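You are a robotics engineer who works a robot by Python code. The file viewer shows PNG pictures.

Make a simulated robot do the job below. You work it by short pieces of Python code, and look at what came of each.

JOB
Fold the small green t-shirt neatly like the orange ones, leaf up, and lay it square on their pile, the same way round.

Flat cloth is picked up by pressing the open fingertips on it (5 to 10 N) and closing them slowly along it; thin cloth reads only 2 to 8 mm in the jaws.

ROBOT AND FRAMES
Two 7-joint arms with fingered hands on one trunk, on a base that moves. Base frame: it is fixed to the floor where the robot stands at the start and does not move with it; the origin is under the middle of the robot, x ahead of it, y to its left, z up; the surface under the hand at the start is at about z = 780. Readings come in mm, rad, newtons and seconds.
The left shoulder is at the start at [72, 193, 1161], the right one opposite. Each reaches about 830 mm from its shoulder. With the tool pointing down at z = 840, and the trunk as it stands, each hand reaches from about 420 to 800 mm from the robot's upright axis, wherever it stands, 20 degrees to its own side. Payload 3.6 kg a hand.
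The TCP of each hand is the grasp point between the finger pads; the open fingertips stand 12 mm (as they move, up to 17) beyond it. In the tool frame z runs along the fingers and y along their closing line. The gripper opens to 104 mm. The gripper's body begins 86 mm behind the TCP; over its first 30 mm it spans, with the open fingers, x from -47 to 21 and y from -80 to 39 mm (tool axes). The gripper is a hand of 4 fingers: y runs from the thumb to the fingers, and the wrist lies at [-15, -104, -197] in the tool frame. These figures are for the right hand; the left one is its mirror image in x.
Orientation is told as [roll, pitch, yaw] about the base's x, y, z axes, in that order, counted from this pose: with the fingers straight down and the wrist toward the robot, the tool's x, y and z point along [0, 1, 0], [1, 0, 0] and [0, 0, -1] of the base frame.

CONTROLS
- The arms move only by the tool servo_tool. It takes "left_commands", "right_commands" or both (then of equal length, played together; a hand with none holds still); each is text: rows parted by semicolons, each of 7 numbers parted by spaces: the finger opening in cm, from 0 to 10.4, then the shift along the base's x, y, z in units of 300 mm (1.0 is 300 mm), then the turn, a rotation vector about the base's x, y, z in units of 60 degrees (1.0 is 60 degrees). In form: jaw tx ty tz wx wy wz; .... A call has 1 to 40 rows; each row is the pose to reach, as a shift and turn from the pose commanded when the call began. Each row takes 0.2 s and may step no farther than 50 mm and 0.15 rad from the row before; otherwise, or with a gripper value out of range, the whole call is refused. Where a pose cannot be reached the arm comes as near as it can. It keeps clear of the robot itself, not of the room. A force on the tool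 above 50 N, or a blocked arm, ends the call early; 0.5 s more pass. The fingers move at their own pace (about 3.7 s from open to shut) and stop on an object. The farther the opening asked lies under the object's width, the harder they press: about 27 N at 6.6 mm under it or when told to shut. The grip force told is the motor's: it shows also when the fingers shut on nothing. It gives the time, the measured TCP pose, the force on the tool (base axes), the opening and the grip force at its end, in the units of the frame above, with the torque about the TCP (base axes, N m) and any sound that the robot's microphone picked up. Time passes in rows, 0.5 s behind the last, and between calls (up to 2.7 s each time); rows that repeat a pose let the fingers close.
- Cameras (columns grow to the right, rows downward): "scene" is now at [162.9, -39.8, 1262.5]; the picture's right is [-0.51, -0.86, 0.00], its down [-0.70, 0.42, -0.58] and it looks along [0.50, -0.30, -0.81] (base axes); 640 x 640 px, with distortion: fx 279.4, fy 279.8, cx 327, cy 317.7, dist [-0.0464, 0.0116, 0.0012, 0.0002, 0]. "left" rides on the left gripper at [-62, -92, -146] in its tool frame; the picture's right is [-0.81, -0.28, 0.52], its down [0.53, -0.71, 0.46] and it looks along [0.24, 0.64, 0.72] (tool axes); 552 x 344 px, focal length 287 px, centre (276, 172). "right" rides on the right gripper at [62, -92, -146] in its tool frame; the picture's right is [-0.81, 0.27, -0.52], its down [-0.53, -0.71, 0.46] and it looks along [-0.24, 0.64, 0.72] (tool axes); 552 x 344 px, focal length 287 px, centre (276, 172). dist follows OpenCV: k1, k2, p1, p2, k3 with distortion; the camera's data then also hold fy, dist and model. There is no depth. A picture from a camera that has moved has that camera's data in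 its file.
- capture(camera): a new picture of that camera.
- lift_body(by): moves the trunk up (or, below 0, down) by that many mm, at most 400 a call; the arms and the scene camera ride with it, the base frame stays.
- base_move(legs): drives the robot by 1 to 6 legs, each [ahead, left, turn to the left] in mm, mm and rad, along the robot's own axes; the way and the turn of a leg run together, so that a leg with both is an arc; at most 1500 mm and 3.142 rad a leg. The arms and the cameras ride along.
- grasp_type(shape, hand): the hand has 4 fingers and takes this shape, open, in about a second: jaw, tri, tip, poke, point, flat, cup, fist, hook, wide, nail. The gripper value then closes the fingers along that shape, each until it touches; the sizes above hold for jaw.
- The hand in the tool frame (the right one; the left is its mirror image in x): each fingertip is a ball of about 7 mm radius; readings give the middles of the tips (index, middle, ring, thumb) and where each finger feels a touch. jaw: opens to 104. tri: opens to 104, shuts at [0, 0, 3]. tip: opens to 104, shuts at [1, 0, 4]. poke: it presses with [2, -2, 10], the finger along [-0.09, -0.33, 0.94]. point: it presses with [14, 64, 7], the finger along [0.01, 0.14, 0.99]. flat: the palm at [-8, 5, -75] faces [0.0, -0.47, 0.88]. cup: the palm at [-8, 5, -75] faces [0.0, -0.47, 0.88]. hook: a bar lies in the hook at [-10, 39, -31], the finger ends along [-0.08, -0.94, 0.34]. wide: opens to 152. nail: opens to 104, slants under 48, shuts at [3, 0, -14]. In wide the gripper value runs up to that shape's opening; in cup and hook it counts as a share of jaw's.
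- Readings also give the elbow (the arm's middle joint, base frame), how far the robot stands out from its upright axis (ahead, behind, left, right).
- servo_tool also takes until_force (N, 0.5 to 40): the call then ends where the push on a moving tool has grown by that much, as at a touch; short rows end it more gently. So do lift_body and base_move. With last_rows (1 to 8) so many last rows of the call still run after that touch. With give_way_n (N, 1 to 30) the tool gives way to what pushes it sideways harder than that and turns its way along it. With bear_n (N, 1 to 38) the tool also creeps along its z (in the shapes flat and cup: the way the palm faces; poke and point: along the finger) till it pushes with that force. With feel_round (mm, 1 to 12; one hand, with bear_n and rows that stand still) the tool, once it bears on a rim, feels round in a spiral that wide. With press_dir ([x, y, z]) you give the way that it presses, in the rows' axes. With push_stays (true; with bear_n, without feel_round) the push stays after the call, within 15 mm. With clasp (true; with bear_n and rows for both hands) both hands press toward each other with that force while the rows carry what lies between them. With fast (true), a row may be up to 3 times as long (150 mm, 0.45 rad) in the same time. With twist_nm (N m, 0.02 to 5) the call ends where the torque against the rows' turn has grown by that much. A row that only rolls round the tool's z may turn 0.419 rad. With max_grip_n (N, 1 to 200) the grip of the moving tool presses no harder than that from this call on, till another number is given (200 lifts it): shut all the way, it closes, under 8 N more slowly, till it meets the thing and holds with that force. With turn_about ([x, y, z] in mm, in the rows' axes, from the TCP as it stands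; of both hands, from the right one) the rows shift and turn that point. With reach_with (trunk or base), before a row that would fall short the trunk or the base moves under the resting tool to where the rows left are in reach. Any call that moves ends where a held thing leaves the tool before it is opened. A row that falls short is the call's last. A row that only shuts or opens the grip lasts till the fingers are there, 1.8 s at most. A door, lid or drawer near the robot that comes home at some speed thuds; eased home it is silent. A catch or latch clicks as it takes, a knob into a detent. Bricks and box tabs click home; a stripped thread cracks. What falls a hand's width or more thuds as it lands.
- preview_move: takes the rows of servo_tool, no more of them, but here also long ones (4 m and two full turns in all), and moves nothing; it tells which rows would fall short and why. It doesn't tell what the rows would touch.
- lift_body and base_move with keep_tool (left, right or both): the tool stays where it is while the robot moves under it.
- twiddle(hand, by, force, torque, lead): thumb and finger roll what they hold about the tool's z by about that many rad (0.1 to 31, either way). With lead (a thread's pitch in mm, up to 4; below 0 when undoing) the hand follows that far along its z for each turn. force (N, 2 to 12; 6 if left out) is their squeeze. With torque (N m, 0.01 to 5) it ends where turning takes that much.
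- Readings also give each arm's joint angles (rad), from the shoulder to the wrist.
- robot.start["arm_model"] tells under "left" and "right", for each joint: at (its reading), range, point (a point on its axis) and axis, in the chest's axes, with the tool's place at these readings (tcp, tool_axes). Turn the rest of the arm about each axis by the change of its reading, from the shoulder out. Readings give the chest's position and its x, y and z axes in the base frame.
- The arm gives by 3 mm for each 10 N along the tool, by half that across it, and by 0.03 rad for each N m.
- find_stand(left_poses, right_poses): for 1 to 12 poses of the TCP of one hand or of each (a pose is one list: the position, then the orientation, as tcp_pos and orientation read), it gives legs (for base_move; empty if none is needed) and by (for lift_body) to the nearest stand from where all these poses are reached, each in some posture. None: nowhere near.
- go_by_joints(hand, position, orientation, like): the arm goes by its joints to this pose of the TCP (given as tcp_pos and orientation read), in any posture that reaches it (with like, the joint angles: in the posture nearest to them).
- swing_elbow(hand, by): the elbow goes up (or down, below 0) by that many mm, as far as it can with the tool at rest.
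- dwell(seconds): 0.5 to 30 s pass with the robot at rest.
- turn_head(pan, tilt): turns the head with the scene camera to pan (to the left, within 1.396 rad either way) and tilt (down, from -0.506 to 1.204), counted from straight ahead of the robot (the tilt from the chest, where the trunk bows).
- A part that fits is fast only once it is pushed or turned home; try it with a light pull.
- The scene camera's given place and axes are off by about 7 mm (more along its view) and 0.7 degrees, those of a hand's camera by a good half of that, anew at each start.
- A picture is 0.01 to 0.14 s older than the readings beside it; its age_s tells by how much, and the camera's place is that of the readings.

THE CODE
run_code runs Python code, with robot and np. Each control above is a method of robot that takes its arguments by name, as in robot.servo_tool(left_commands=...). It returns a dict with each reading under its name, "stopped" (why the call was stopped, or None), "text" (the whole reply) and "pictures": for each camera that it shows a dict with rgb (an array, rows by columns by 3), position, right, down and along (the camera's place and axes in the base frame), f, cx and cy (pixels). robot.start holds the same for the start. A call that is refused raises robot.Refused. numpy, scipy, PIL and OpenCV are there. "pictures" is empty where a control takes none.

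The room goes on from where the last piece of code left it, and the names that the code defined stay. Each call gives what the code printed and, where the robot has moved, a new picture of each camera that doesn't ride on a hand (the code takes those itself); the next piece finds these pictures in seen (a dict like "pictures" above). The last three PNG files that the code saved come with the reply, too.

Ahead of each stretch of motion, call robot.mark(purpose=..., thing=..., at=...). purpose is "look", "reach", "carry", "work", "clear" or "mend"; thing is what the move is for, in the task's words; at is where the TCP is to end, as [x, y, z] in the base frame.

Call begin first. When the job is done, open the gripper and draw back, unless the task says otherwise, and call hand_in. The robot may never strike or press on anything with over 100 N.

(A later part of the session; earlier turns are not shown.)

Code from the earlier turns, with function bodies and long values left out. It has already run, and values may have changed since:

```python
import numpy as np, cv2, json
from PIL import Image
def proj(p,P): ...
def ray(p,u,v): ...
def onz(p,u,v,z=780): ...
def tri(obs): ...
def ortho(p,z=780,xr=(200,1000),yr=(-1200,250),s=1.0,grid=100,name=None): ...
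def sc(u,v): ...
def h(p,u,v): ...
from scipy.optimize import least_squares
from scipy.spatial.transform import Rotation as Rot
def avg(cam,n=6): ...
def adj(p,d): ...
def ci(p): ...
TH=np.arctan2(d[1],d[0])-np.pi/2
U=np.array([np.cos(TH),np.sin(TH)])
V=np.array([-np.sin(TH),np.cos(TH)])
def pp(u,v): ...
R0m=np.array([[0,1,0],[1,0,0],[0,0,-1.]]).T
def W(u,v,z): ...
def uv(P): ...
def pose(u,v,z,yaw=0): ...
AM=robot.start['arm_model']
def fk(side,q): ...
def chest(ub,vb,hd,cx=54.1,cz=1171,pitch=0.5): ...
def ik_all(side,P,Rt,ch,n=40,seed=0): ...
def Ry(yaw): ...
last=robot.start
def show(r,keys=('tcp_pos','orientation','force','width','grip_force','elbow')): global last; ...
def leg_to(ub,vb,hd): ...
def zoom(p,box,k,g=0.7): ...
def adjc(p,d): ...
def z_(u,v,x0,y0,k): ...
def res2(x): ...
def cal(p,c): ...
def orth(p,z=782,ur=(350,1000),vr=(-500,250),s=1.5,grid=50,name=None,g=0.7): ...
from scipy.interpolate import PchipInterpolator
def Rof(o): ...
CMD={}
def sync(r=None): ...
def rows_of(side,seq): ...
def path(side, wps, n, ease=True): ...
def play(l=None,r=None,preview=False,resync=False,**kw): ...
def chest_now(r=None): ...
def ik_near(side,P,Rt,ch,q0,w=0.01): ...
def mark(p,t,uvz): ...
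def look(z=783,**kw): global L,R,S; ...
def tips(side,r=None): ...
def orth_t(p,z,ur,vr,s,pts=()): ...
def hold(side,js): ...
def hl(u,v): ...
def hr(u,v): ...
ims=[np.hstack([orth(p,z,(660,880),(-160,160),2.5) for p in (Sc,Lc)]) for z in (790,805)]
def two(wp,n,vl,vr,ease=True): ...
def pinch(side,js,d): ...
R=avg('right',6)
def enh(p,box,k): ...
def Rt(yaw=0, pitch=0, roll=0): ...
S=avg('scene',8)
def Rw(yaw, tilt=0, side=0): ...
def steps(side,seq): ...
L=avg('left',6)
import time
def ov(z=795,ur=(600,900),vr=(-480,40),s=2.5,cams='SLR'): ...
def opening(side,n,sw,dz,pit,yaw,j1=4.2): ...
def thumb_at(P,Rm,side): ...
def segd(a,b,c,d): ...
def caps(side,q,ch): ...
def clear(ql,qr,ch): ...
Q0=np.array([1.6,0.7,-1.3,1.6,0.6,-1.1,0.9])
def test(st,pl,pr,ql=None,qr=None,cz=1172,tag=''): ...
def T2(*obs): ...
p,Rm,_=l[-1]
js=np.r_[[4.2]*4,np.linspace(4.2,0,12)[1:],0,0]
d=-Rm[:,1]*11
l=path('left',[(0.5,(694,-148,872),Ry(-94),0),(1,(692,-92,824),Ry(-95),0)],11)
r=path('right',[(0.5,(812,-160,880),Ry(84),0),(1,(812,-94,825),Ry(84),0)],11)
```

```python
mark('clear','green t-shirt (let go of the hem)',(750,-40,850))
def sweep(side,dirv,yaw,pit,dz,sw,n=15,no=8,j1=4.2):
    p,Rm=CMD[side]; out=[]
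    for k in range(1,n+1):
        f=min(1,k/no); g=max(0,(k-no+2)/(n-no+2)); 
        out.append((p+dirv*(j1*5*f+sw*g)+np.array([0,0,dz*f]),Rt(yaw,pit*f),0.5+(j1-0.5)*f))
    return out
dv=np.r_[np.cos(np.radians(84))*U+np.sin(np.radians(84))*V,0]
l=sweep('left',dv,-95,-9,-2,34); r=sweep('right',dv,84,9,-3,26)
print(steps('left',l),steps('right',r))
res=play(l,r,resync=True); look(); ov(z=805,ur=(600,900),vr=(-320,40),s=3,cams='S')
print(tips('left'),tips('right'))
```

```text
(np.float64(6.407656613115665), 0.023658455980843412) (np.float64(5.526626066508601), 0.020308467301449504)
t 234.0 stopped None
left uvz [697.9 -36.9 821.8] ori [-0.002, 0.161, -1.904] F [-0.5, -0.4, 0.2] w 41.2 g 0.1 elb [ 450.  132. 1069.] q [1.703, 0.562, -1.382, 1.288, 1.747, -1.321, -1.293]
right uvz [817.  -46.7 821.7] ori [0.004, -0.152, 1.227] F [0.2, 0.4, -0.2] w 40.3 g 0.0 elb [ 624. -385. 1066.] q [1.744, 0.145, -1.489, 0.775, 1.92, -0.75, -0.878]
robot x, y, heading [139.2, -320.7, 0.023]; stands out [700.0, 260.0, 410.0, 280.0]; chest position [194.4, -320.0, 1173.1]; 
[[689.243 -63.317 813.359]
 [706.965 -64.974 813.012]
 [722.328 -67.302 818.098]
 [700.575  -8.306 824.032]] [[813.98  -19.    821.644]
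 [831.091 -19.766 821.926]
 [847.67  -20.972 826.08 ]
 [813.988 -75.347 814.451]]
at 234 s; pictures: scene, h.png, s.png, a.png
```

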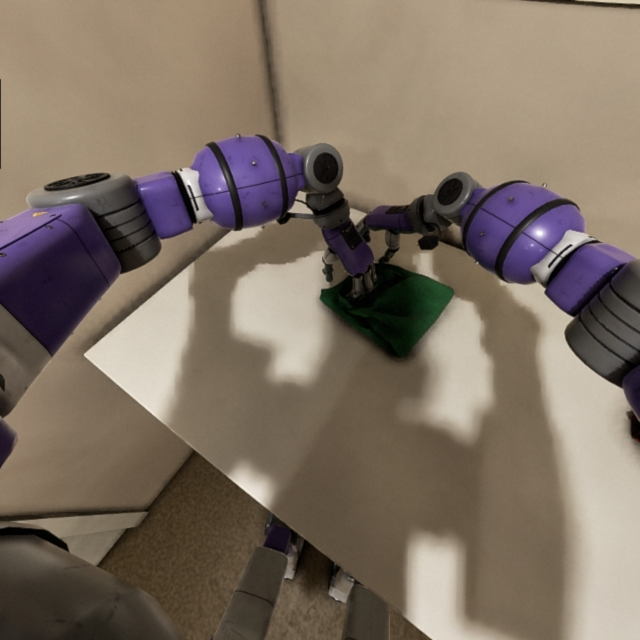

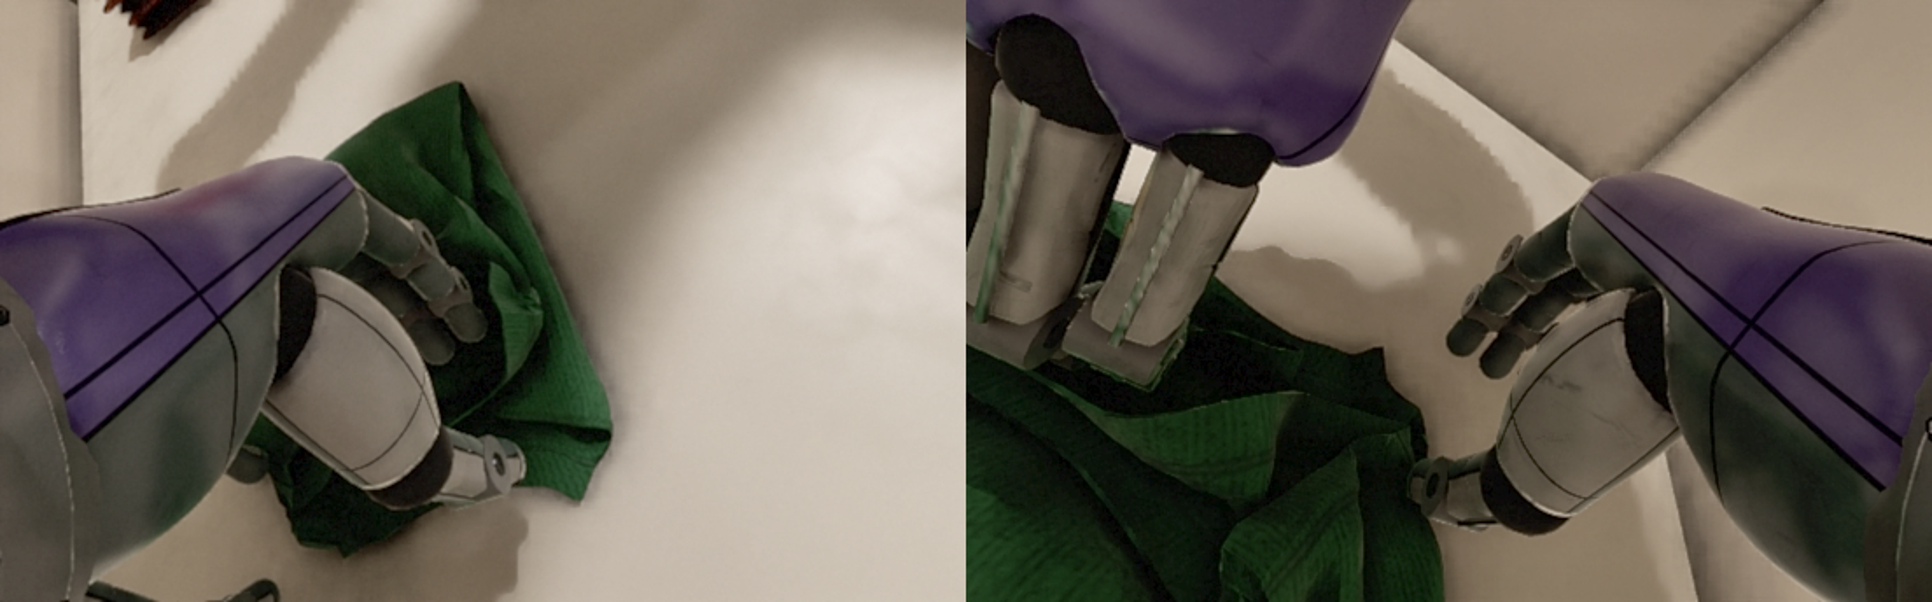

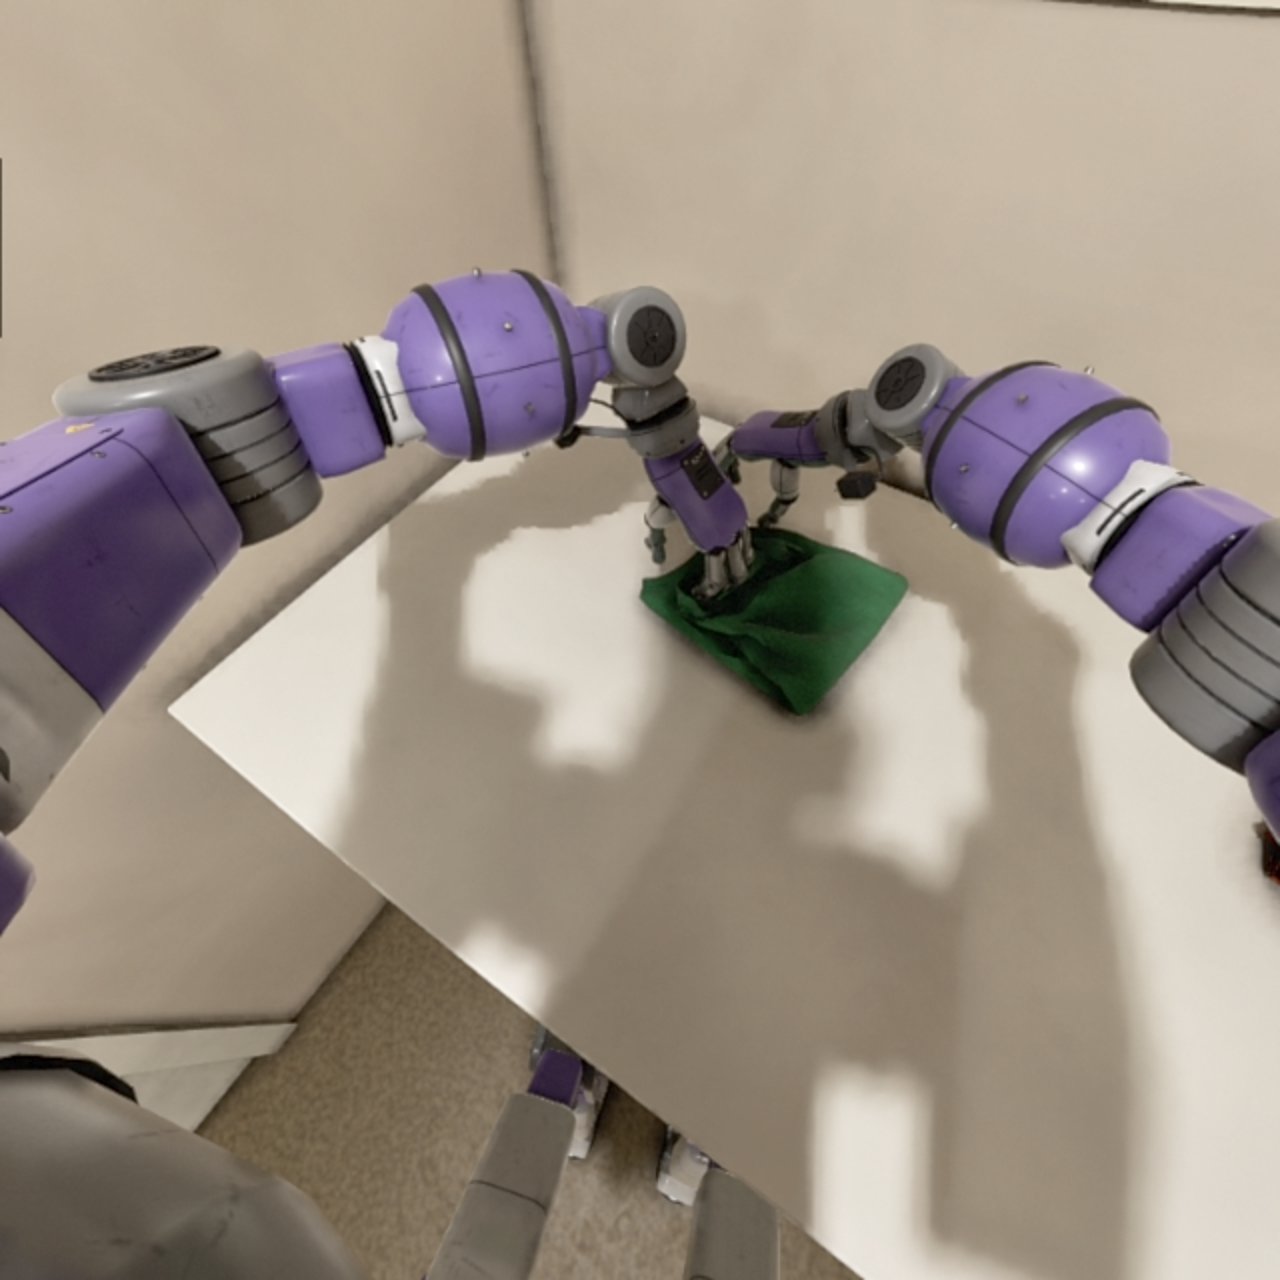

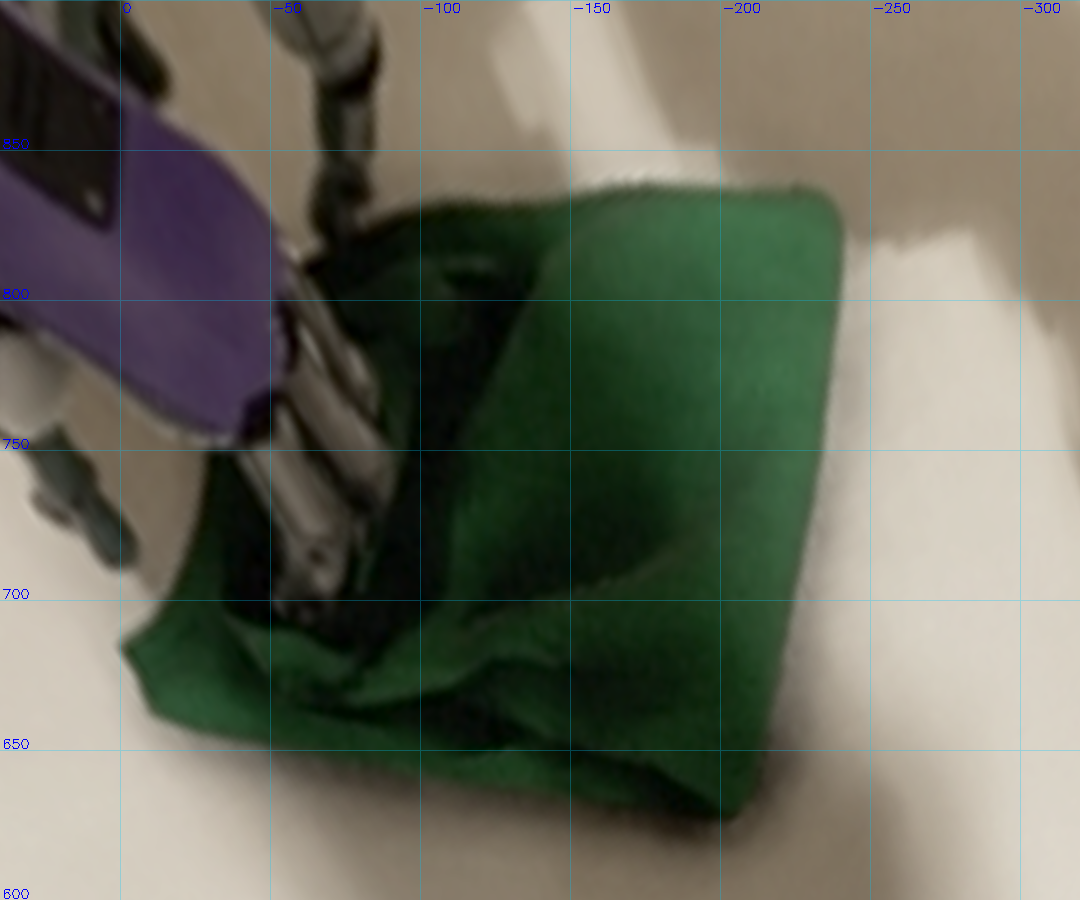

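```python
def Rz_(a): return Rot.from_euler('z',np.radians(a)).as_matrix()
def pair(c,Y,phi,sep,aL=27,aR=27):
    # c: centre uvz; Y: facing (table deg); phi: forward pitch about the line of the grips
    B=Rot.from_euler('z',TH+np.radians(Y)).as_matrix(); Pm=Rot.from_euler('y',-np.radians(phi)).as_matrix()
    C=W(*c); lf=B@np.array([0,1,0])
    return (tuple(uv(C+lf*sep/2)),B@Pm@Rz_(-aL)@R0m),(tuple(uv(C-lf*sep/2)),B@Pm@Rz_(aR)@R0m)
qr0=np.array(last['right_joint angles'])
for st in [(212,-278,15.2),(215,-280,28)]:
  for aL,aR in [(27,27),(35,18)]:
    ql,qr=test(st,*pair((742,-62,800),82,0,116,aL,aR),None,qr0,tag=f'pick {aL}')
    ql,qr=test(st,*pair((730,-150,920),82,20,116,aL,aR),ql,qr,tag='  mid ')
    ql,qr=test(st,*pair((720,-215,1020),75,35,116,aL,aR),ql,qr,tag='  hang')
    ql,qr=test(st,*pair((720,-215,1050),st[2],35,116,aL,aR),ql,qr,tag='  ctr ')
print()
for st in [(225,-420,-35),(225,-420,-45),(225,-480,-35),(225,-480,-45)]:
  for aL,aR in [(27,27),(35,18)]:
    ql,qr=test(st,*pair((748,-800,1045),-105.5,35,116,aL,aR),tag=f'over {aL}')
    ql,qr=test(st,*pair((766,-735,950),-105.5,35,116,aL,aR),ql,qr,tag='  mid ')
    ql,qr=test(st,*pair((785,-655,865),-105.5,30,116,aL,aR),ql,qr,tag='  end ')
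```

```text
.0 [ 2.2 -0.  -2.   1.8  1.1 -2.   2.4] [ 538.  -18. 1186.] R 0.0 [ 1.7  0.6 -1.3  1.3  2.1 -1.  -1.3] [ 624. -520. 1079.] arm-arm 23 cam/cam vl 37 vr -575 umax 882 zmin 996
  hang (212, -278, 15.2) L 0.0 [ 2.6 -0.3 -2.   1.7  1.4 -2.   2.3] [ 514. -121. 1287.] R 0.0 [ 1.7  0.9 -1.1  1.6  2.3 -0.9 -1.3] [ 580. -622. 1092.] arm-arm 23 cam/cam vl -25 vr -677 umax 842 zmin 1037
  ctr  (212, -278, 15.2) L 0.0 [ 2.8  0.3 -2.3  2.3  0.4 -1.2  1.9] [ 444.   65. 1346.] R 0.0 [ 1.   0.6 -0.3  2.5  0.4 -1.4  0.3] [ 528. -575.  955.] arm-arm 23 cam/cam vl 120 vr -630 umax 787 zmin 900
pick 35 (212, -278, 15.2) L 0.0 [ 1.4  0.5 -1.3  1.8  0.3 -1.8  1.7] [420. 104. 986.] R 0.0 [ 1.8  0.  -1.5  0.5  2.  -1.  -1.2] [ 614. -347. 1069.] arm-arm 22 cam/cam vl 159 vr -493 umax 887 zmin 905
  mid  (212, -278, 15.2) L 0.0 [ 2.1  0.1 -1.9  1.8  1.  -2.   2.2] [ 535.   -1. 1175.] R 0.0 [ 1.7  0.6 -1.3  1.4  2.1 -0.9 -1.1] [ 620. -536. 1080.] arm-arm 22 cam/cam vl 54 vr -591 umax 867 zmin 994
  hang (212, -278, 15.2) L 0.0 [ 2.5 -0.3 -2.   1.8  1.3 -2.   2.2] [ 519. -103. 1282.] R 0.0 [ 1.6  1.  -1.1  1.7  2.2 -0.8 -1.1] [ 572. -634. 1094.] arm-arm 22 cam/cam vl -25 vr -689 umax 827 zmin 1039
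  ctr  (212, -278, 15.2) L 0.0 [ 2.7  0.4 -2.2  2.3  0.4 -1.1  1.7] [ 439.   92. 1328.] R 0.0 [ 1.1  0.6 -0.4  2.5  0.3 -1.5  0.5] [ 532. -575.  959.] arm-arm 22 cam/cam vl 147 vr -630 umax 788 zmin 904
pick 27 (215, -280, 28) L 0.0 [ 1.4  0.2 -1.3  1.6  0.3 -1.8  1.7] [401.  66. 982.] R 0.0 [ 1.7  0.4 -1.5  0.9  2.  -1.  -1.2] [ 665. -377. 1068.] arm-arm 23 cam/cam vl 121 vr -464 umax 903 zmin 905
  mid  (215, -280, 28) L 0.0 [ 2.1 -0.2 -1.9  1.6  0.9 -2.   2.2] [ 496.  -21. 1160.] R 0.0 [ 1.7  1.  -1.3  1.5  2.2 -0.9 -1.3] [ 648. -541. 1094.] arm-arm 23 cam/cam vl 34 vr -596 umax 882 zmin 996
  hang (215, -280, 28) L 0.17 [ 2.5 -0.4 -1.9  1.6  1.2 -2.   2.1] [ 485.  -85. 1262.] R 0.0 [ 1.6  1.3 -1.1  1.8  2.5 -0.8 -1.4] [ 590. -636. 1130.] arm-arm 36 cam/cam vl -28 vr -691 umax 842 zmin 1053
  ctr  (215, -280, 28) L 0.0 [ 2.6  0.  -2.   2.2  0.6 -1.4  1.9] [ 435.   40. 1316.] R 0.001 [ 1.7  1.6 -1.2  2.5  0.6 -0.7  0.8] [ 532. -684. 1166.] arm-arm 23 cam/cam vl 95 vr -739 umax 797 zmin 1083
pick 35 (215, -280, 28) L 0.0 [ 1.4  0.2 -1.3  1.7  0.3 -1.7  1.6] [393.  80. 985.] R 0.0 [ 1.7  0.5 -1.5  1.   1.9 -0.9 -0.9] [ 668. -397. 1072.] arm-arm 22 cam/cam vl 135 vr -464 umax 887 zmin 905
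  mid  (215, -280, 28) L 0.0 [ 2.  -0.2 -1.8  1.7  0.8 -2.   2. ] [ 492.   -3. 1145.] R 0.0 [ 1.7  1.  -1.3  1.6  2.1 -0.8 -1.1] [ 643. -553. 1098.] arm-arm 22 cam/cam vl 52 vr -608 umax 867 zmin 994
  hang (215, -280, 28) L 0.063 [ 2.4 -0.4 -1.9  1.7  1.1 -2.   2. ] [ 487.  -85. 1256.] R 0.0 [ 1.6  1.4 -1.2  1.9  2.5 -0.6 -1.3] [ 582. -645. 1135.] arm-arm 26 cam/cam vl -28 vr -700 umax 827 zmin 1055
  ctr  (215, -280, 28) L 0.0 [ 2.6  0.1 -2.   2.2  0.6 -1.3  1.7] [ 430.   60. 1307.] R 0.072 [ 0.3  2.3 -0.2  2.5  2.9  0.7 -0.9] [ 535. -595. 1359.] arm-arm 28 cam/cam vl 115 vr -650 umax 804 zmin 1083

over 27 (225, -420, -35) L 0.15 [ 2.   0.  -0.4  0.2  1.6 -1.5 -1.8] [ 653. -479. 1159.] R 0.0 [ 2.4 -0.1 -2.   1.3  1.  -2.   1.9] [ 450. -743. 1240.] arm-arm -34 fore/fore vl -255 vr -837 umax 948 zmin 1077
  mid  (225, -420, -35) L 0.083 [ 1.8  0.2 -0.4  0.2  1.6 -1.5 -1.9] [ 667. -449. 1111.] R 0.0 [ 2.1 -0.3 -2.1  1.1  1.  -2.   2. ] [ 480. -681. 1169.] arm-arm -46 fore/fore vl -255 vr -772 umax 974 zmin 983
  end  (225, -420, -35) L 0.089 [ 1.7  0.3 -0.4  0.2  1.6 -1.6 -2.1] [ 675. -413. 1076.] R 0.211 [ 1.7 -0.4 -1.7  0.9  0.4 -2.   1.9] [ 470. -646. 1067.] arm-arm -31 fore/fore vl -255 vr -703 umax 989 zmin 915
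over 35 (225, -420, -35) L 0.238 [ 2.   0.  -0.4  0.2  1.6 -1.5 -1.9] [ 653. -481. 1162.] R 0.0 [ 2.4 -0.2 -2.1  1.2  1.1 -2.   2. ] [ 458. -720. 1245.] arm-arm -46 fore/fore vl -255 vr -835 umax 946 zmin 1076
  mid  (225, -420, -35) L 0.162 [ 1.8  0.1 -0.4  0.2  1.6 -1.6 -2. ] [ 666. -451. 1115.] R 0.004 [ 2.1 -0.4 -2.1  0.9  1.1 -2.   2.1] [ 484. -660. 1165.] arm-arm -50 fore/fore vl -255 vr -770 umax 973 zmin 985
  end  (225, -420, -35) L 0.16 [ 1.7  0.3 -0.4  0.2  1.6 -1.6 -2.2] [ 674. -417. 1080.] R 0.336 [ 1.8 -0.4 -1.8  0.9  0.6 -2.   2.1] [ 474. -649. 1080.] arm-arm -29 fore/fore vl -255 vr -709 umax 988 zmin 917
over 27 (225, -420, -45) L 0.001 [ 1.8  0.3 -0.4  0.6  1.7 -1.5 -1.6] [ 684. -481. 1112.] R 0.0 [ 2.2 -0.3 -1.8  1.1  0.8 -2.   1.7] [ 428. -723. 1200.] arm-arm -23 fore/cam vl -286 vr -837 umax 966 zmin 1057
  mid  (225, -420, -45) L 0.0 [ 1.6  0.4 -0.3  0.7  1.7 -1.6 -1.7] [ 688. -431. 1049.] R 0.204 [ 1.9 -0.4 -1.8  1.   0.5 -2.   1.7] [ 437. -695. 1121.] arm-arm -13 fore/cam vl -286 vr -782 umax 984 zmin 983
  end  (225, -420, -45) L 0.0 [ 1.4  0.5 -0.3  0.6  1.7 -1.6 -1.9] [ 688. -392. 1026.] R 0.57 [ 1.6 -0.4 -1.6  1.1  0.1 -2.   1.7] [ 416. -673. 1030.] arm-arm 3 fore/cam vl -286 vr -728 umax 1001 zmin 913
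over 35 (225, -420, -45) L 0.025 [ 2.   0.2 -0.4  0.2  1.6 -1.6 -1.9] [ 675. -505. 1161.] R 0.0 [ 2.3 -0.4 -1.9  1.   0.9 -2.   1.8] [ 436. -699. 1205.] arm-arm -51 fore/fore vl -286 vr -835 umax 972 zmin 1078
  mid  (225, -420, -45) L 0.0 [ 1.7  0.4 -0.3  0.5  1.7 -1.7 -1.9] [ 689. -454. 1077.] R 0.336 [ 2.  -0.4 -1.8  1.   0.6 -2.   1.9] [ 438. -697. 1134.] arm-arm -23 fore/fore vl -286 vr -787 umax 993 zmin 983
  end  (225, -420, -45) L 0.0 [ 1.6  0.5 -0.4  0.4  1.6 -1.7 -2.1] [ 693. -420. 1053.] R 0.679 [ 1.6 -0.4 -1.6  1.1  0.1 -2.   1.9] [ 417. -674. 1033.] arm-arm -7 fore/fore vl -286 vr -729 umax 1010 zmin 913
over 27 (225, -480, -35) L 0.001 [ 1.8  0.2 -0.4  0.5  1.7 -1.6 -1.6] [ 674. -495. 1112.] R 0.0 [ 2.4 -0.3 -2.   1.3  1.2 -2.   2. ] [ 463. -753. 1255.] arm-arm -31 fore/cam vl -315 vr -837 umax 966 zmin 1057
  mid  (225, -480, -35) L 0.0 [ 1.6  0.3 -0.4  0.6  1.7 -1.6 -1.8] [ 676. -451. 1056.] R 0.158 [ 2.2 -0.4 -2.   1.1  1.  -2.   2. ] [ 484. -718. 1176.] arm-arm -35 fore/fore vl -315 vr -780 umax 984 zmin 983
  end  (225, -480, -35) L 0.0 [ 1.6  0.4 -0.4  0.5  1.7 -1.7 -2. ] [ 678. -422. 1043.] R 0.5 [ 1.8 -0.4 -1.8  1.1  0.5 -2.   2. ] [ 473. -707. 1074.] arm-arm -26 fore/fore vl -315 vr -762 umax 1001 zmin 913
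over 35 (225, -480, -35) L 0.025 [ 2.   0.1 -0.4  0.2  1.6 -1.7 -1.9] [ 666. -519. 1161.] R 0.0 [ 2.5 -0.3 -2.1  1.2  1.3 -2.   2.1] [ 468. -730. 1256.] arm-arm -63 fore/fore vl -315 vr -835 umax 972 zmin 1078
  mid  (225, -480, -35) L 0.0 [ 1.8  0.3 -0.4  0.3  1.6 -1.7 -2. ] [ 678. -476. 1092.] R 0.282 [ 2.2 -0.4 -2.1  1.1  1.1 -2.   2.2] [ 484. -718. 1181.] arm-arm -49 fore/fore vl -315 vr -785 umax 993 zmin 983
  end  (225, -480, -35) L 0.032 [ 1.7  0.3 -0.4  0.2  1.6 -1.8 -2.2] [ 683. -449. 1077.] R 0.62 [ 1.8 -0.4 -1.8  1.1  0.7 -2.   2.2] [ 476. -710. 1086.] arm-arm -27 fore/fore vl -315 vr -765 umax 1005 zmin 914
over 27 (225, -480, -45) L 0.0 [ 1.6  0.5 -0.3  0.9  1.8 -1.6 -1.4] [ 697. -482. 1067.] R 0.102 [ 2.3 -0.4 -1.9  1.1  1.  -2.   1.8] [ 434. -753. 1224.] arm-arm -17 fore/cam vl -346 vr -842 umax 966 zmin 1012
  mid  (225, -480, -45) L 0.0 [ 1.4  0.6 -0.3  0.9  1.8 -1.6 -1.6] [ 689. -434. 1021.] R 0.485 [ 2.  -0.4 -1.8  1.2  0.7 -2.   1.9] [ 439. -757. 1139.] arm-arm 3 fore/cam vl -346 vr -812 umax 984 zmin 966
  end  (225, -480, -45) L 0.0 [ 1.3  0.7 -0.3  0.8  1.8 -1.7 -1.8] [ 684. -397. 1007.] R 0.835 [ 1.5 -0.4 -1.6  1.2  0.  -2.   1.8] [ 410. -727. 1015.] arm-arm 17 fore/cam vl -342 vr -782 umax 1001 zmin 913
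over 35 (225, -480, -45) L 0.0 [ 1.7  0.5 -0.4  0.8  1.7 -1.7 -1.6] [ 698. -497. 1085.] R 0.23 [ 2.4 -0.4 -1.9  1.1  1.1 -2.   2. ] [ 433. -752. 1232.] arm-arm -17 fore/cam vl -346 vr -847 umax 975 zmin 1030
  mid  (225, -480, -45) L 0.0 [ 1.5  0.6 -0.3  0.8  1.8 -1.7 -1.8] [ 693. -449. 1036.] R 0.611 [ 2.1 -0.4 -1.8  1.2  0.8 -2.   2.1] [ 439. -757. 1151.] arm-arm 3 fore/cam vl -346 vr -812 umax 993 zmin 981
  end  (225, -480, -45) L 0.0 [ 1.4  0.7 -0.3  0.7  1.8 -1.7 -2. ] [ 691. -414. 1021.] R 0.949 [ 1.6 -0.4 -1.6  1.2  0.1 -2.   1.9] [ 414. -731. 1025.] arm-arm 15 fore/cam vl -346 vr -786 umax 1010 zmin 913
at 234 s; pictures: none, as the robot has not moved
```

```python
from scipy.optimize import minimize
LO,HI=np.array(AM['left']['range']).T
def dists(ql,qr,ch):
    a=caps('left',ql,ch); b=caps('right',qr,ch); s=np.linspace(0,1,7)[:,None]
    A=np.concatenate([x[0]+(x[1]-x[0])*s for x in a.values()]); ra=np.repeat([x[2] for x in a.values()],7)
    B=np.concatenate([x[0]+(x[1]-x[0])*s for x in b.values()]); rb=np.repeat([x[2] for x in b.values()],7)
    D=np.linalg.norm(A[:,None]-B[None],axis=2)-ra[:,None]-rb[None]
    return D.reshape(7,7,7,7).min((1,3)).ravel(),max((A[:,:2]@U+ra).max(),(B[:,:2]@U+rb).max())
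def solve_place(keys,st0,sep=112,ub=228,aL=27,aR=27,hdlim=52,fix=None):
    n=len(keys)
    def unpack(x): return (ub,x[0]*300,x[1]*57.3) if fix is None else fix,x[2:].reshape(n,2,7)
    def f(x):
        st,Q=unpack(x); ch=chest(*st,cz=1172); c,Rc=ch; out=[[10*max(0,abs(x[1])-hdlim/57.3)]]
        for (cc,Y,phi),q in zip(keys,Q):
            for side,qq,(P,Rm) in zip(('left','right'),q,pair(cc,Y,phi,sep,aL,aR)):
                _,t,Rr=fk(side,qq); e=Rot.from_matrix(Rc@Rr@Rm.T).as_rotvec()
                lf=Rot.from_euler('z',TH+np.radians(Y)).as_matrix()[:,1]
                e=e-0.7*(e@lf)*lf
                out+= [(c+Rc@t-W(*P))/5,e*2,8*np.maximum(0,LO+0.15-qq),8*np.maximum(0,qq-HI+0.15),[4*max(0,0.7-qq[3])],0.05*(qq-Q0)]
            D,um=dists(q[0],q[1],ch); out+=[np.maximum(0,22-D)/12,[max(0,um-975)/12]]
        return np.concatenate(out)
    x0=np.r_[st0[0]/300,st0[1]/57.3,np.tile(np.r_[1.6,0.5,-1.0,1.0,1.9,-1.2,-1.3, 1.7,0.0,-1.6,1.3,0.5,-1.7,1.6],n)]
    s=least_squares(f,x0,max_nfev=40); st,Q=unpack(s.x); ch=chest(*st,cz=1172)
    print('stand',np.round(st),'cost',round(s.cost,2))
    for (cc,Y,phi),q in zip(keys,Q):
        o=[]
        for side,qq in zip(('left','right'),q):
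            _,t,Rr=fk(side,qq); Rm=ch[1]@Rr
            B=Rot.from_euler('z',TH+np.radians(Y)).as_matrix(); M=B.T@Rm@R0m.T
            o.append(f"{side[0]} roll,pitch,toe {(Rot.from_matrix(M).as_euler('XYZ',degrees=True)*[1,-1,1]).round()} q {qq.round(1)}")
        print('  ',cc,*o,clear(q[0],q[1],ch))
    return st,Q
keys=[((748,-800,1040),-105.5,30),((785,-655,862),-105.5,15)]
t0=time.time()
for aL,aR in [(27,27),(15,42)]:
    solve_place(keys,(-350,-45),aL=aL,aR=aR)
print(time.time()-t0)
```

```text
stand [ 228. -404.  -45.] cost 0.11
   (748, -800, 1040) l roll,pitch,toe [  4.  38. -23.] q [ 1.7  0.3 -0.3  0.7  1.6 -1.5 -1.5] r roll,pitch,toe [ 1. 13. 28.] q [ 2.2 -0.1 -1.6  1.2  0.9 -1.9  1.7] arm-arm 21 fore/cam vl -270 vr -841 umax 955 zmin 1029
   (785, -655, 862) l roll,pitch,toe [  3.  13. -25.] q [ 1.5  0.6 -0.5  0.8  1.5 -1.5 -1.6] r roll,pitch,toe [  2. -13.  29.] q [ 1.7 -0.3 -1.4  1.1  0.6 -1.7  1.9] arm-arm 20 fore/cam vl -270 vr -765 umax 975 zmin 952
stand [ 228. -398.  -47.] cost 0.06
   (748, -800, 1040) l roll,pitch,toe [  2.  36. -13.] q [ 1.6  0.4 -0.4  0.9  1.7 -1.3 -1.2] r roll,pitch,toe [ 0. 22. 43.] q [ 2.1 -0.1 -1.5  1.3  0.7 -1.9  1.4] arm-arm 20 fore/cam vl -271 vr -841 umax 942 zmin 1008
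   (785, -655, 862) l roll,pitch,toe [  1.  18. -14.] q [ 1.3  0.6 -0.4  1.   1.6 -1.4 -1.4] r roll,pitch,toe [ 2. -6. 43.] q [ 1.7 -0.3 -1.4  1.2  0.5 -1.6  1.7] arm-arm 31 fore/cam vl -271 vr -765 umax 970 zmin 941
2.1942784786224365
at 234 s; pictures: none, as the robot has not moved
```

```python
def pathw(side,wps,n,ease=True):
    # like path, for large turns: wps (fraction, uvz, (yaw,pitch,roll), jaw); first entry is the start
    ts=[w[0] for w in wps]; X=np.array([np.r_[w[1],w[2],w[3]] for w in wps],float); X[0,:3]=uv(CMD[side][0])
    f=PchipInterpolator(ts,X); s=np.arange(1,n+1)/n
    if ease: s=0.5*s+0.5*(3*s**2-2*s**3)
    return [(W(*x[:3]),Rt(*x[3:6]),float(np.clip(x[6],0,10.4))) for x in f(s)]
def simulate(l,r,ch=None,every=3,ql=None,qr=None):
    ch=ch or chest_now(); ql=np.array(last['left_joint angles']) if ql is None else ql; qr=np.array(last['right_joint angles']) if qr is None else qr
    for i,(a,b) in enumerate(zip(l,r)):
        A=ik_near('left',a[0],a[1],ch,ql); B=ik_near('right',b[0],b[1],ch,qr); ql,qr=A[0],B[0]
        if i%every==0 or i==len(l)-1: print(i,A[1],ql.round(1),B[1],qr.round(1),clear(ql,qr,ch))
    return ql,qr
l=pathw('left',[(0,(0,0,0),(-95,-9,0),4.2),(0.2,(690,-34,868),(-88,-4,0),4.2),(0.55,(668,-55,895),(-20,0,0),4.8),(1,(680,-62,885),(58,0,-8),5.2)],29)
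r=pathw('right',[(0,(0,0,0),(84,9,0),4.2),(0.2,(818,-50,862),(85,9,0),4.2),(0.55,(815,-75,885),(90,6,0),4.8),(1,(806,-85,885),(96,3,2),5.2)],29)
print(steps('left',l),steps('right',r)); simulate(l,r); play(l,r,preview=True)
```

```text
(np.float64(7.387592500174158), 0.1784280884897242) (np.float64(6.396155486188624), 0.015003546506695687)
0 0.0 [ 1.7  0.6 -1.4  1.3  1.8 -1.3 -1.3] 0.0 [ 1.8  0.2 -1.5  0.8  1.9 -0.7 -0.9] arm-arm 36 palm/palm vl 189 vr -493 umax 873 zmin 919
3 0.0 [ 1.7  0.6 -1.3  1.3  1.8 -1.3 -1.3] 0.0 [ 1.8  0.2 -1.5  0.8  1.9 -0.8 -0.8] arm-arm 40 palm/palm vl 198 vr -493 umax 874 zmin 937
6 0.0 [ 1.7  0.7 -1.3  1.4  1.8 -1.3 -1.2] 0.0 [ 1.8  0.2 -1.5  0.9  1.9 -0.8 -0.8] arm-arm 45 palm/palm vl 210 vr -493 umax 876 zmin 954
9 0.0 [ 1.7  0.8 -1.3  1.6  1.8 -1.2 -0.9] 0.0 [ 1.8  0.2 -1.5  0.9  1.9 -0.8 -0.8] arm-arm 54 palm/palm vl 231 vr -493 umax 879 zmin 966
12 0.0 [ 1.7  0.9 -1.3  1.9  1.4 -1.  -0.1] 0.0 [ 1.9  0.2 -1.5  0.9  1.9 -0.9 -0.8] arm-arm 63 fing/palm vl 253 vr -493 umax 882 zmin 977
15 0.0 [ 1.6  0.9 -1.3  2.1  0.9 -1.1  0.7] 0.0 [ 1.9  0.2 -1.5  0.9  1.9 -0.9 -0.8] arm-arm 68 fing/palm vl 250 vr -493 umax 885 zmin 982
18 0.0 [ 1.6  0.8 -1.3  2.1  0.7 -1.4  1.1] 0.0 [ 1.9  0.2 -1.5  0.9  1.9 -0.9 -0.9] arm-arm 72 fing/fing vl 234 vr -493 umax 888 zmin 984
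21 0.0 [ 1.6  0.7 -1.3  2.1  0.6 -1.7  1.5] 0.0 [ 1.9  0.2 -1.5  0.9  2.  -1.  -0.9] arm-arm 75 fing/fing vl 212 vr -493 umax 890 zmin 985
24 0.0 [ 1.5  0.6 -1.2  2.1  0.5 -1.8  1.7] 0.0 [ 1.9  0.2 -1.5  0.9  2.  -1.  -0.9] arm-arm 61 cam/cam vl 190 vr -493 umax 893 zmin 977
27 0.0 [ 1.5  0.5 -1.2  2.   0.5 -2.   1.9] 0.0 [ 1.9  0.2 -1.5  0.8  2.  -1.  -1. ] arm-arm 38 cam/cam vl 172 vr -493 umax 894 zmin 966
28 0.0 [ 1.5  0.5 -1.2  2.   0.5 -2.   1.9] 0.0 [ 1.9  0.2 -1.5  0.8  2.  -1.  -1. ] arm-arm 32 cam/cam vl 167 vr -493 umax 895 zmin 963
every row is in reach
left fingertips at the last pose, as now bent (base frame): [[670.0, -209.0, 882.0], [658.0, -197.0, 880.0], [647.0, -185.0, 882.0], [625.0, -244.0, 882.0]]
right fingertips at the last pose, as now bent (base frame): [[760.0, -248.0, 883.0], [777.0, -250.0, 882.0], [794.0, -252.0, 886.0], [758.0, -305.0, 880.0]]
at 234 s; pictures: scene
```

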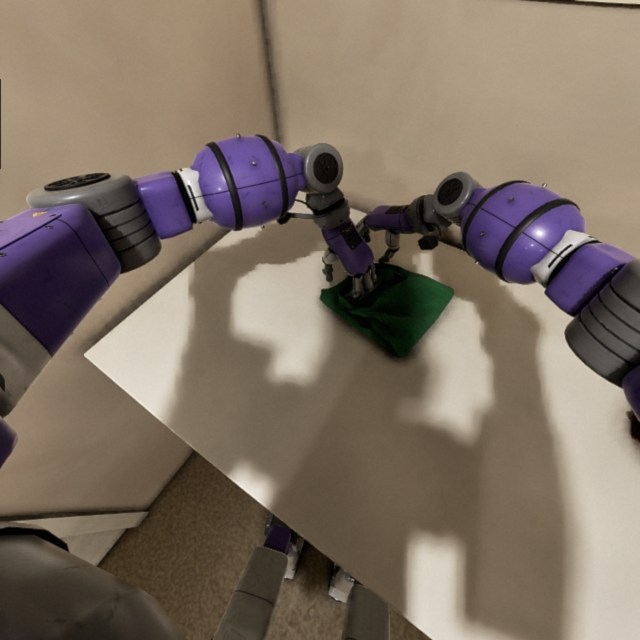

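```python
mark('reach','green t-shirt (collar end of the folded packet)',(680,-55,885))
l=pathw('left',[(0,(0,0,0),(-95,-9,0),4.2),(0.3,(690,-30,868),(-84,-4,0),4.2),(1,(665,-30,900),(-15,0,0),4.8)],15,ease=False)
r=pathw('right',[(0,(0,0,0),(84,9,0),4.2),(0.3,(818,-50,862),(85,9,0),4.2),(1,(815,-80,888),(90,5,0),4.8)],15,ease=False)
print(steps('left',l),steps('right',r))
res=play(l,r,resync=True); look()
def brt(im,g=0.6): return (255*(im/255.)**g).astype(np.uint8)
ims=[orth(cal(p,c),805,(600,880),(-270,30),2.2,g=0.45) for p,c in((S,'scene'),(L,'left'),(R,'right'))]
Image.fromarray(np.hstack(ims)).save('a.png')
Image.fromarray(np.hstack([brt(L['rgb'],0.45),brt(R['rgb'],0.45)])).resize((1932,602),Image.BICUBIC).save('h.png')
```

```text
(np.float64(12.747445561591459), 0.16080151883869995) (np.float64(10.963453999566005), 0.01567259629555971)
Traceback (most recent call last):
  File "code80", line 5, in <module>
    res=play(l,r,resync=True); look()
  File "code8", line 26, in play
    res=robot.servo_tool(**a,**kw); show(res)
Refused: row 14 steps farther than a row can; nothing moved
at 234 s; pictures: scene
```

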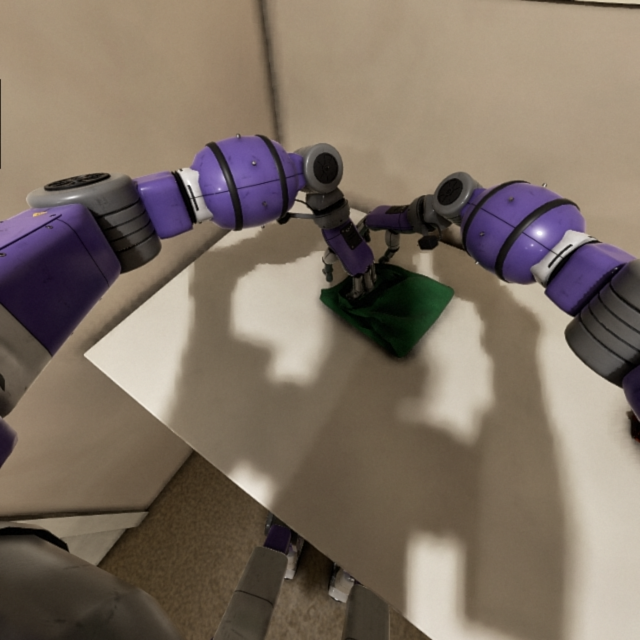

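```python
l=pathw('left',[(0,(0,0,0),(-95,-9,0),4.2),(0.3,(690,-30,868),(-80,-4,0),4.2),(0.65,(676,-28,892),(-48,-1,0),4.5),(1,(665,-30,900),(-15,0,0),4.8)],14,ease=False)
r=pathw('right',[(0,(0,0,0),(84,9,0),4.2),(0.3,(818,-50,862),(85,9,0),4.2),(1,(815,-80,888),(90,5,0),4.8)],14,ease=False)
print(steps('left',l),steps('right',r))
res=play(l,r,resync=True); look()
def brt(im,g=0.6): return (255*(im/255.)**g).astype(np.uint8)
def three(z=805,ur=(600,880),vr=(-270,30),s=2.2,g=0.45):
    ims=[orth(cal(p,c),z,ur,vr,s,g=g) for p,c in((S,'scene'),(L,'left'),(R,'right'))]
    Image.fromarray(np.hstack(ims)).save('a.png')
    Image.fromarray(np.hstack([brt(L['rgb'],g),brt(R['rgb'],g)])).resize((1932,602),Image.BICUBIC).save('h.png')
three()
```

```text
(np.float64(13.647654676534286), 0.12534755821004118) (np.float64(11.739649289338763), 0.016761015703778078)
t 237.4 stopped None
left uvz [665.2 -30.8 900.5] ori [0.005, 0.0, -0.504] F [-0.4, 0.0, -0.8] w 47.3 g 0.0 elb [ 356.  206. 1095.] q [1.696, 0.958, -1.347, 2.094, 0.955, -1.075, 0.675]
right uvz [814.7 -80.4 887.9] ori [-0.003, -0.093, 1.325] F [0.0, 0.3, -0.1] w 46.7 g 0.1 elb [ 640. -419. 1109.] q [1.888, 0.271, -1.529, 0.962, 1.946, -0.892, -0.82]
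robot x, y, heading [139.2, -320.7, 0.023]; stands out [680.0, 260.0, 500.0, 320.0]; chest position [194.6, -320.2, 1172.3];
at 237 s; pictures: scene, s.png, a.png, h.png
```

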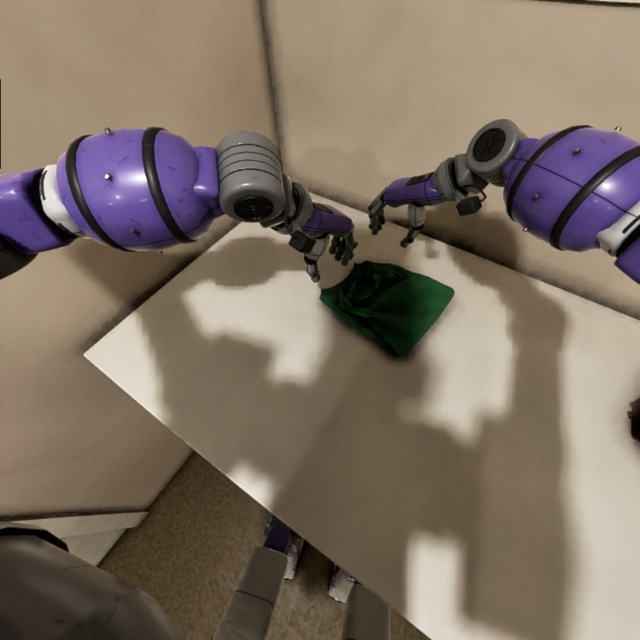

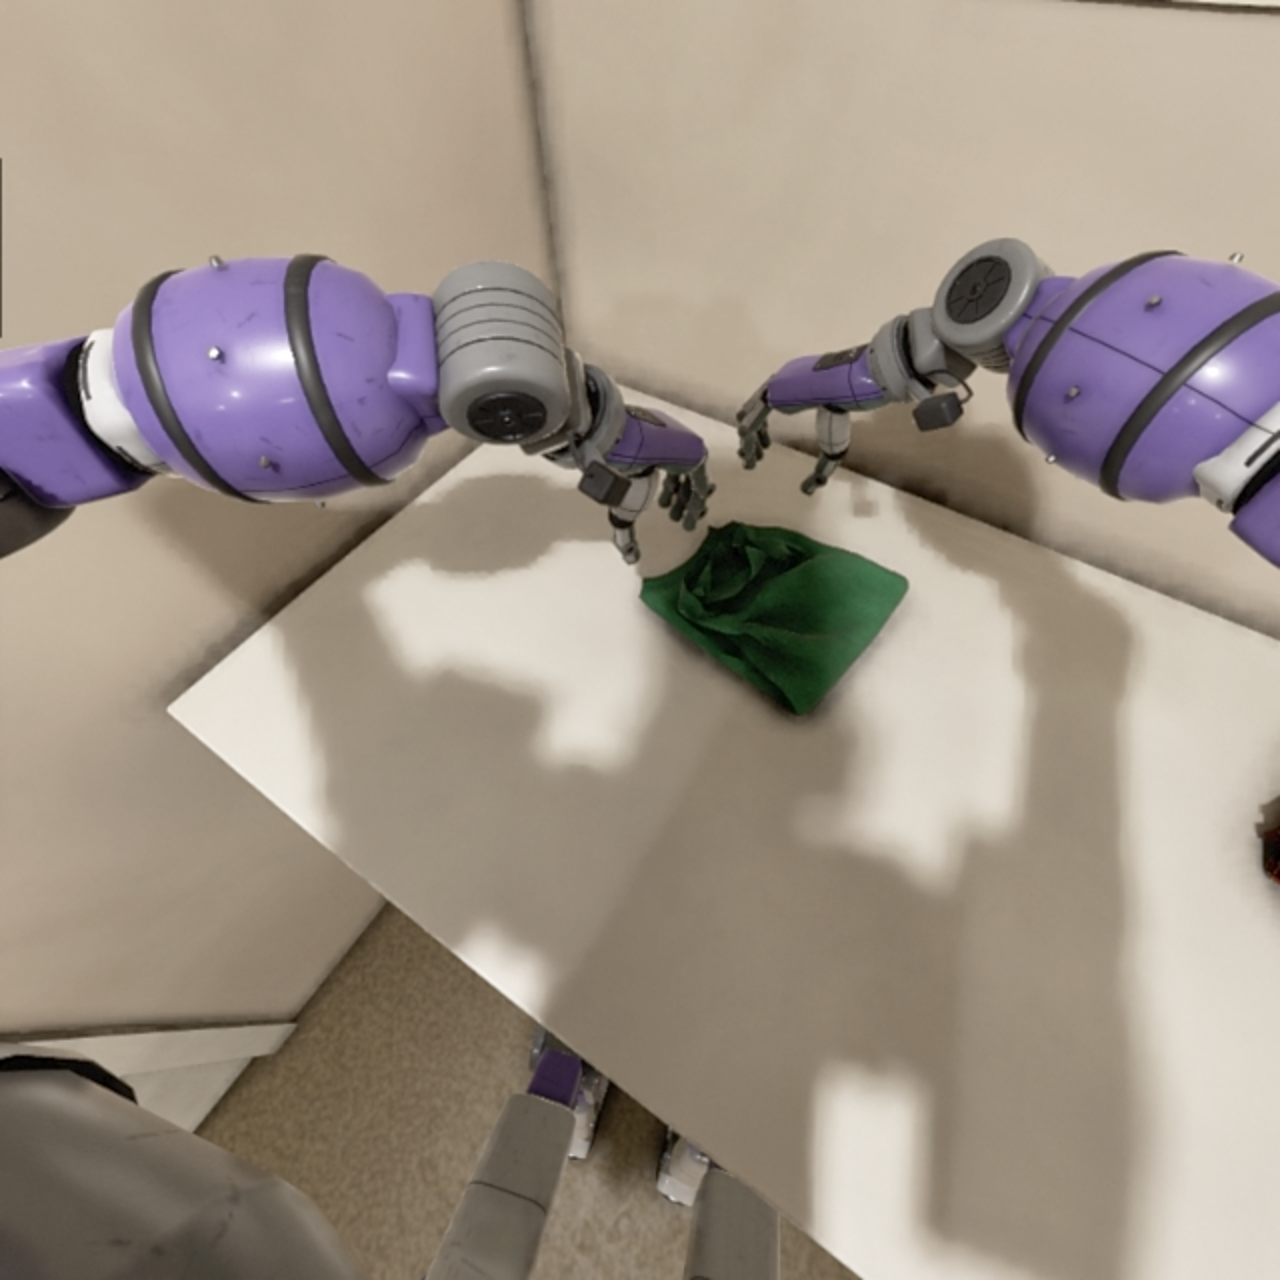

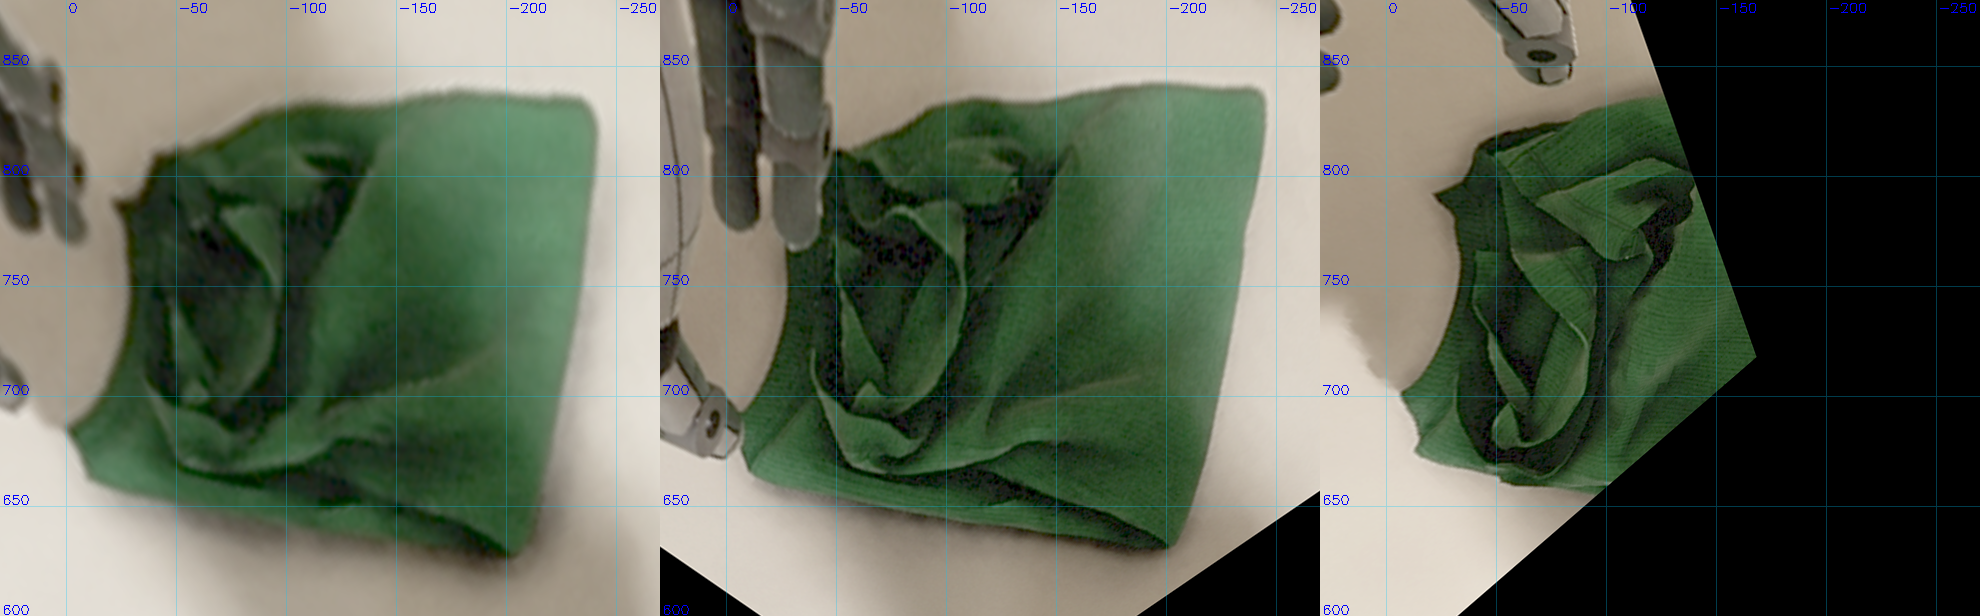

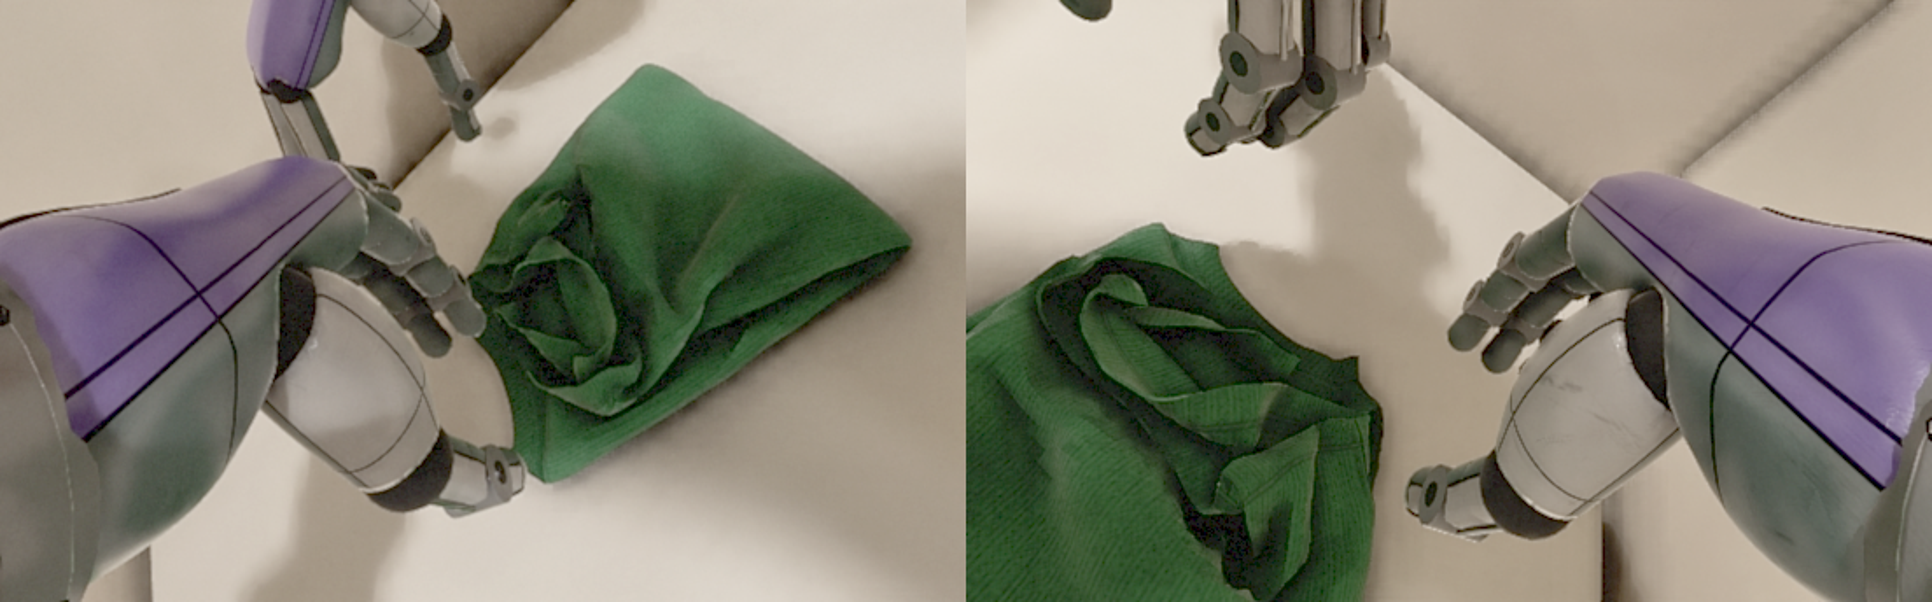

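```python
L8=avg('left',12); R8=avg('right',12)
def crop(p,box,k,g=0.45,name='a.png'):
    x0,y0,x1,y1=box; im=p['rgb'][y0:y1,x0:x1].astype(float); im=(np.clip(im/np.percentile(im[...,1],70)*0.55,0,1)**g*255).astype(np.uint8) if False else (255*(im/255.)**g).astype(np.uint8)
    gch=cv2.createCLAHE(3.0,(3,3)).apply(im[...,1]); im=np.dstack([gch*0.6,gch,gch*0.6]).astype(np.uint8)
    Image.fromarray(im).resize(((x1-x0)*k,(y1-y0)*k),Image.LANCZOS).save(name)
crop(L8,(250,70,450,290),6,name='a.png'); crop(R8,(0,110,260,344),6,name='b.png')
```

```text
at 237 s; pictures: a.png, b.png
```

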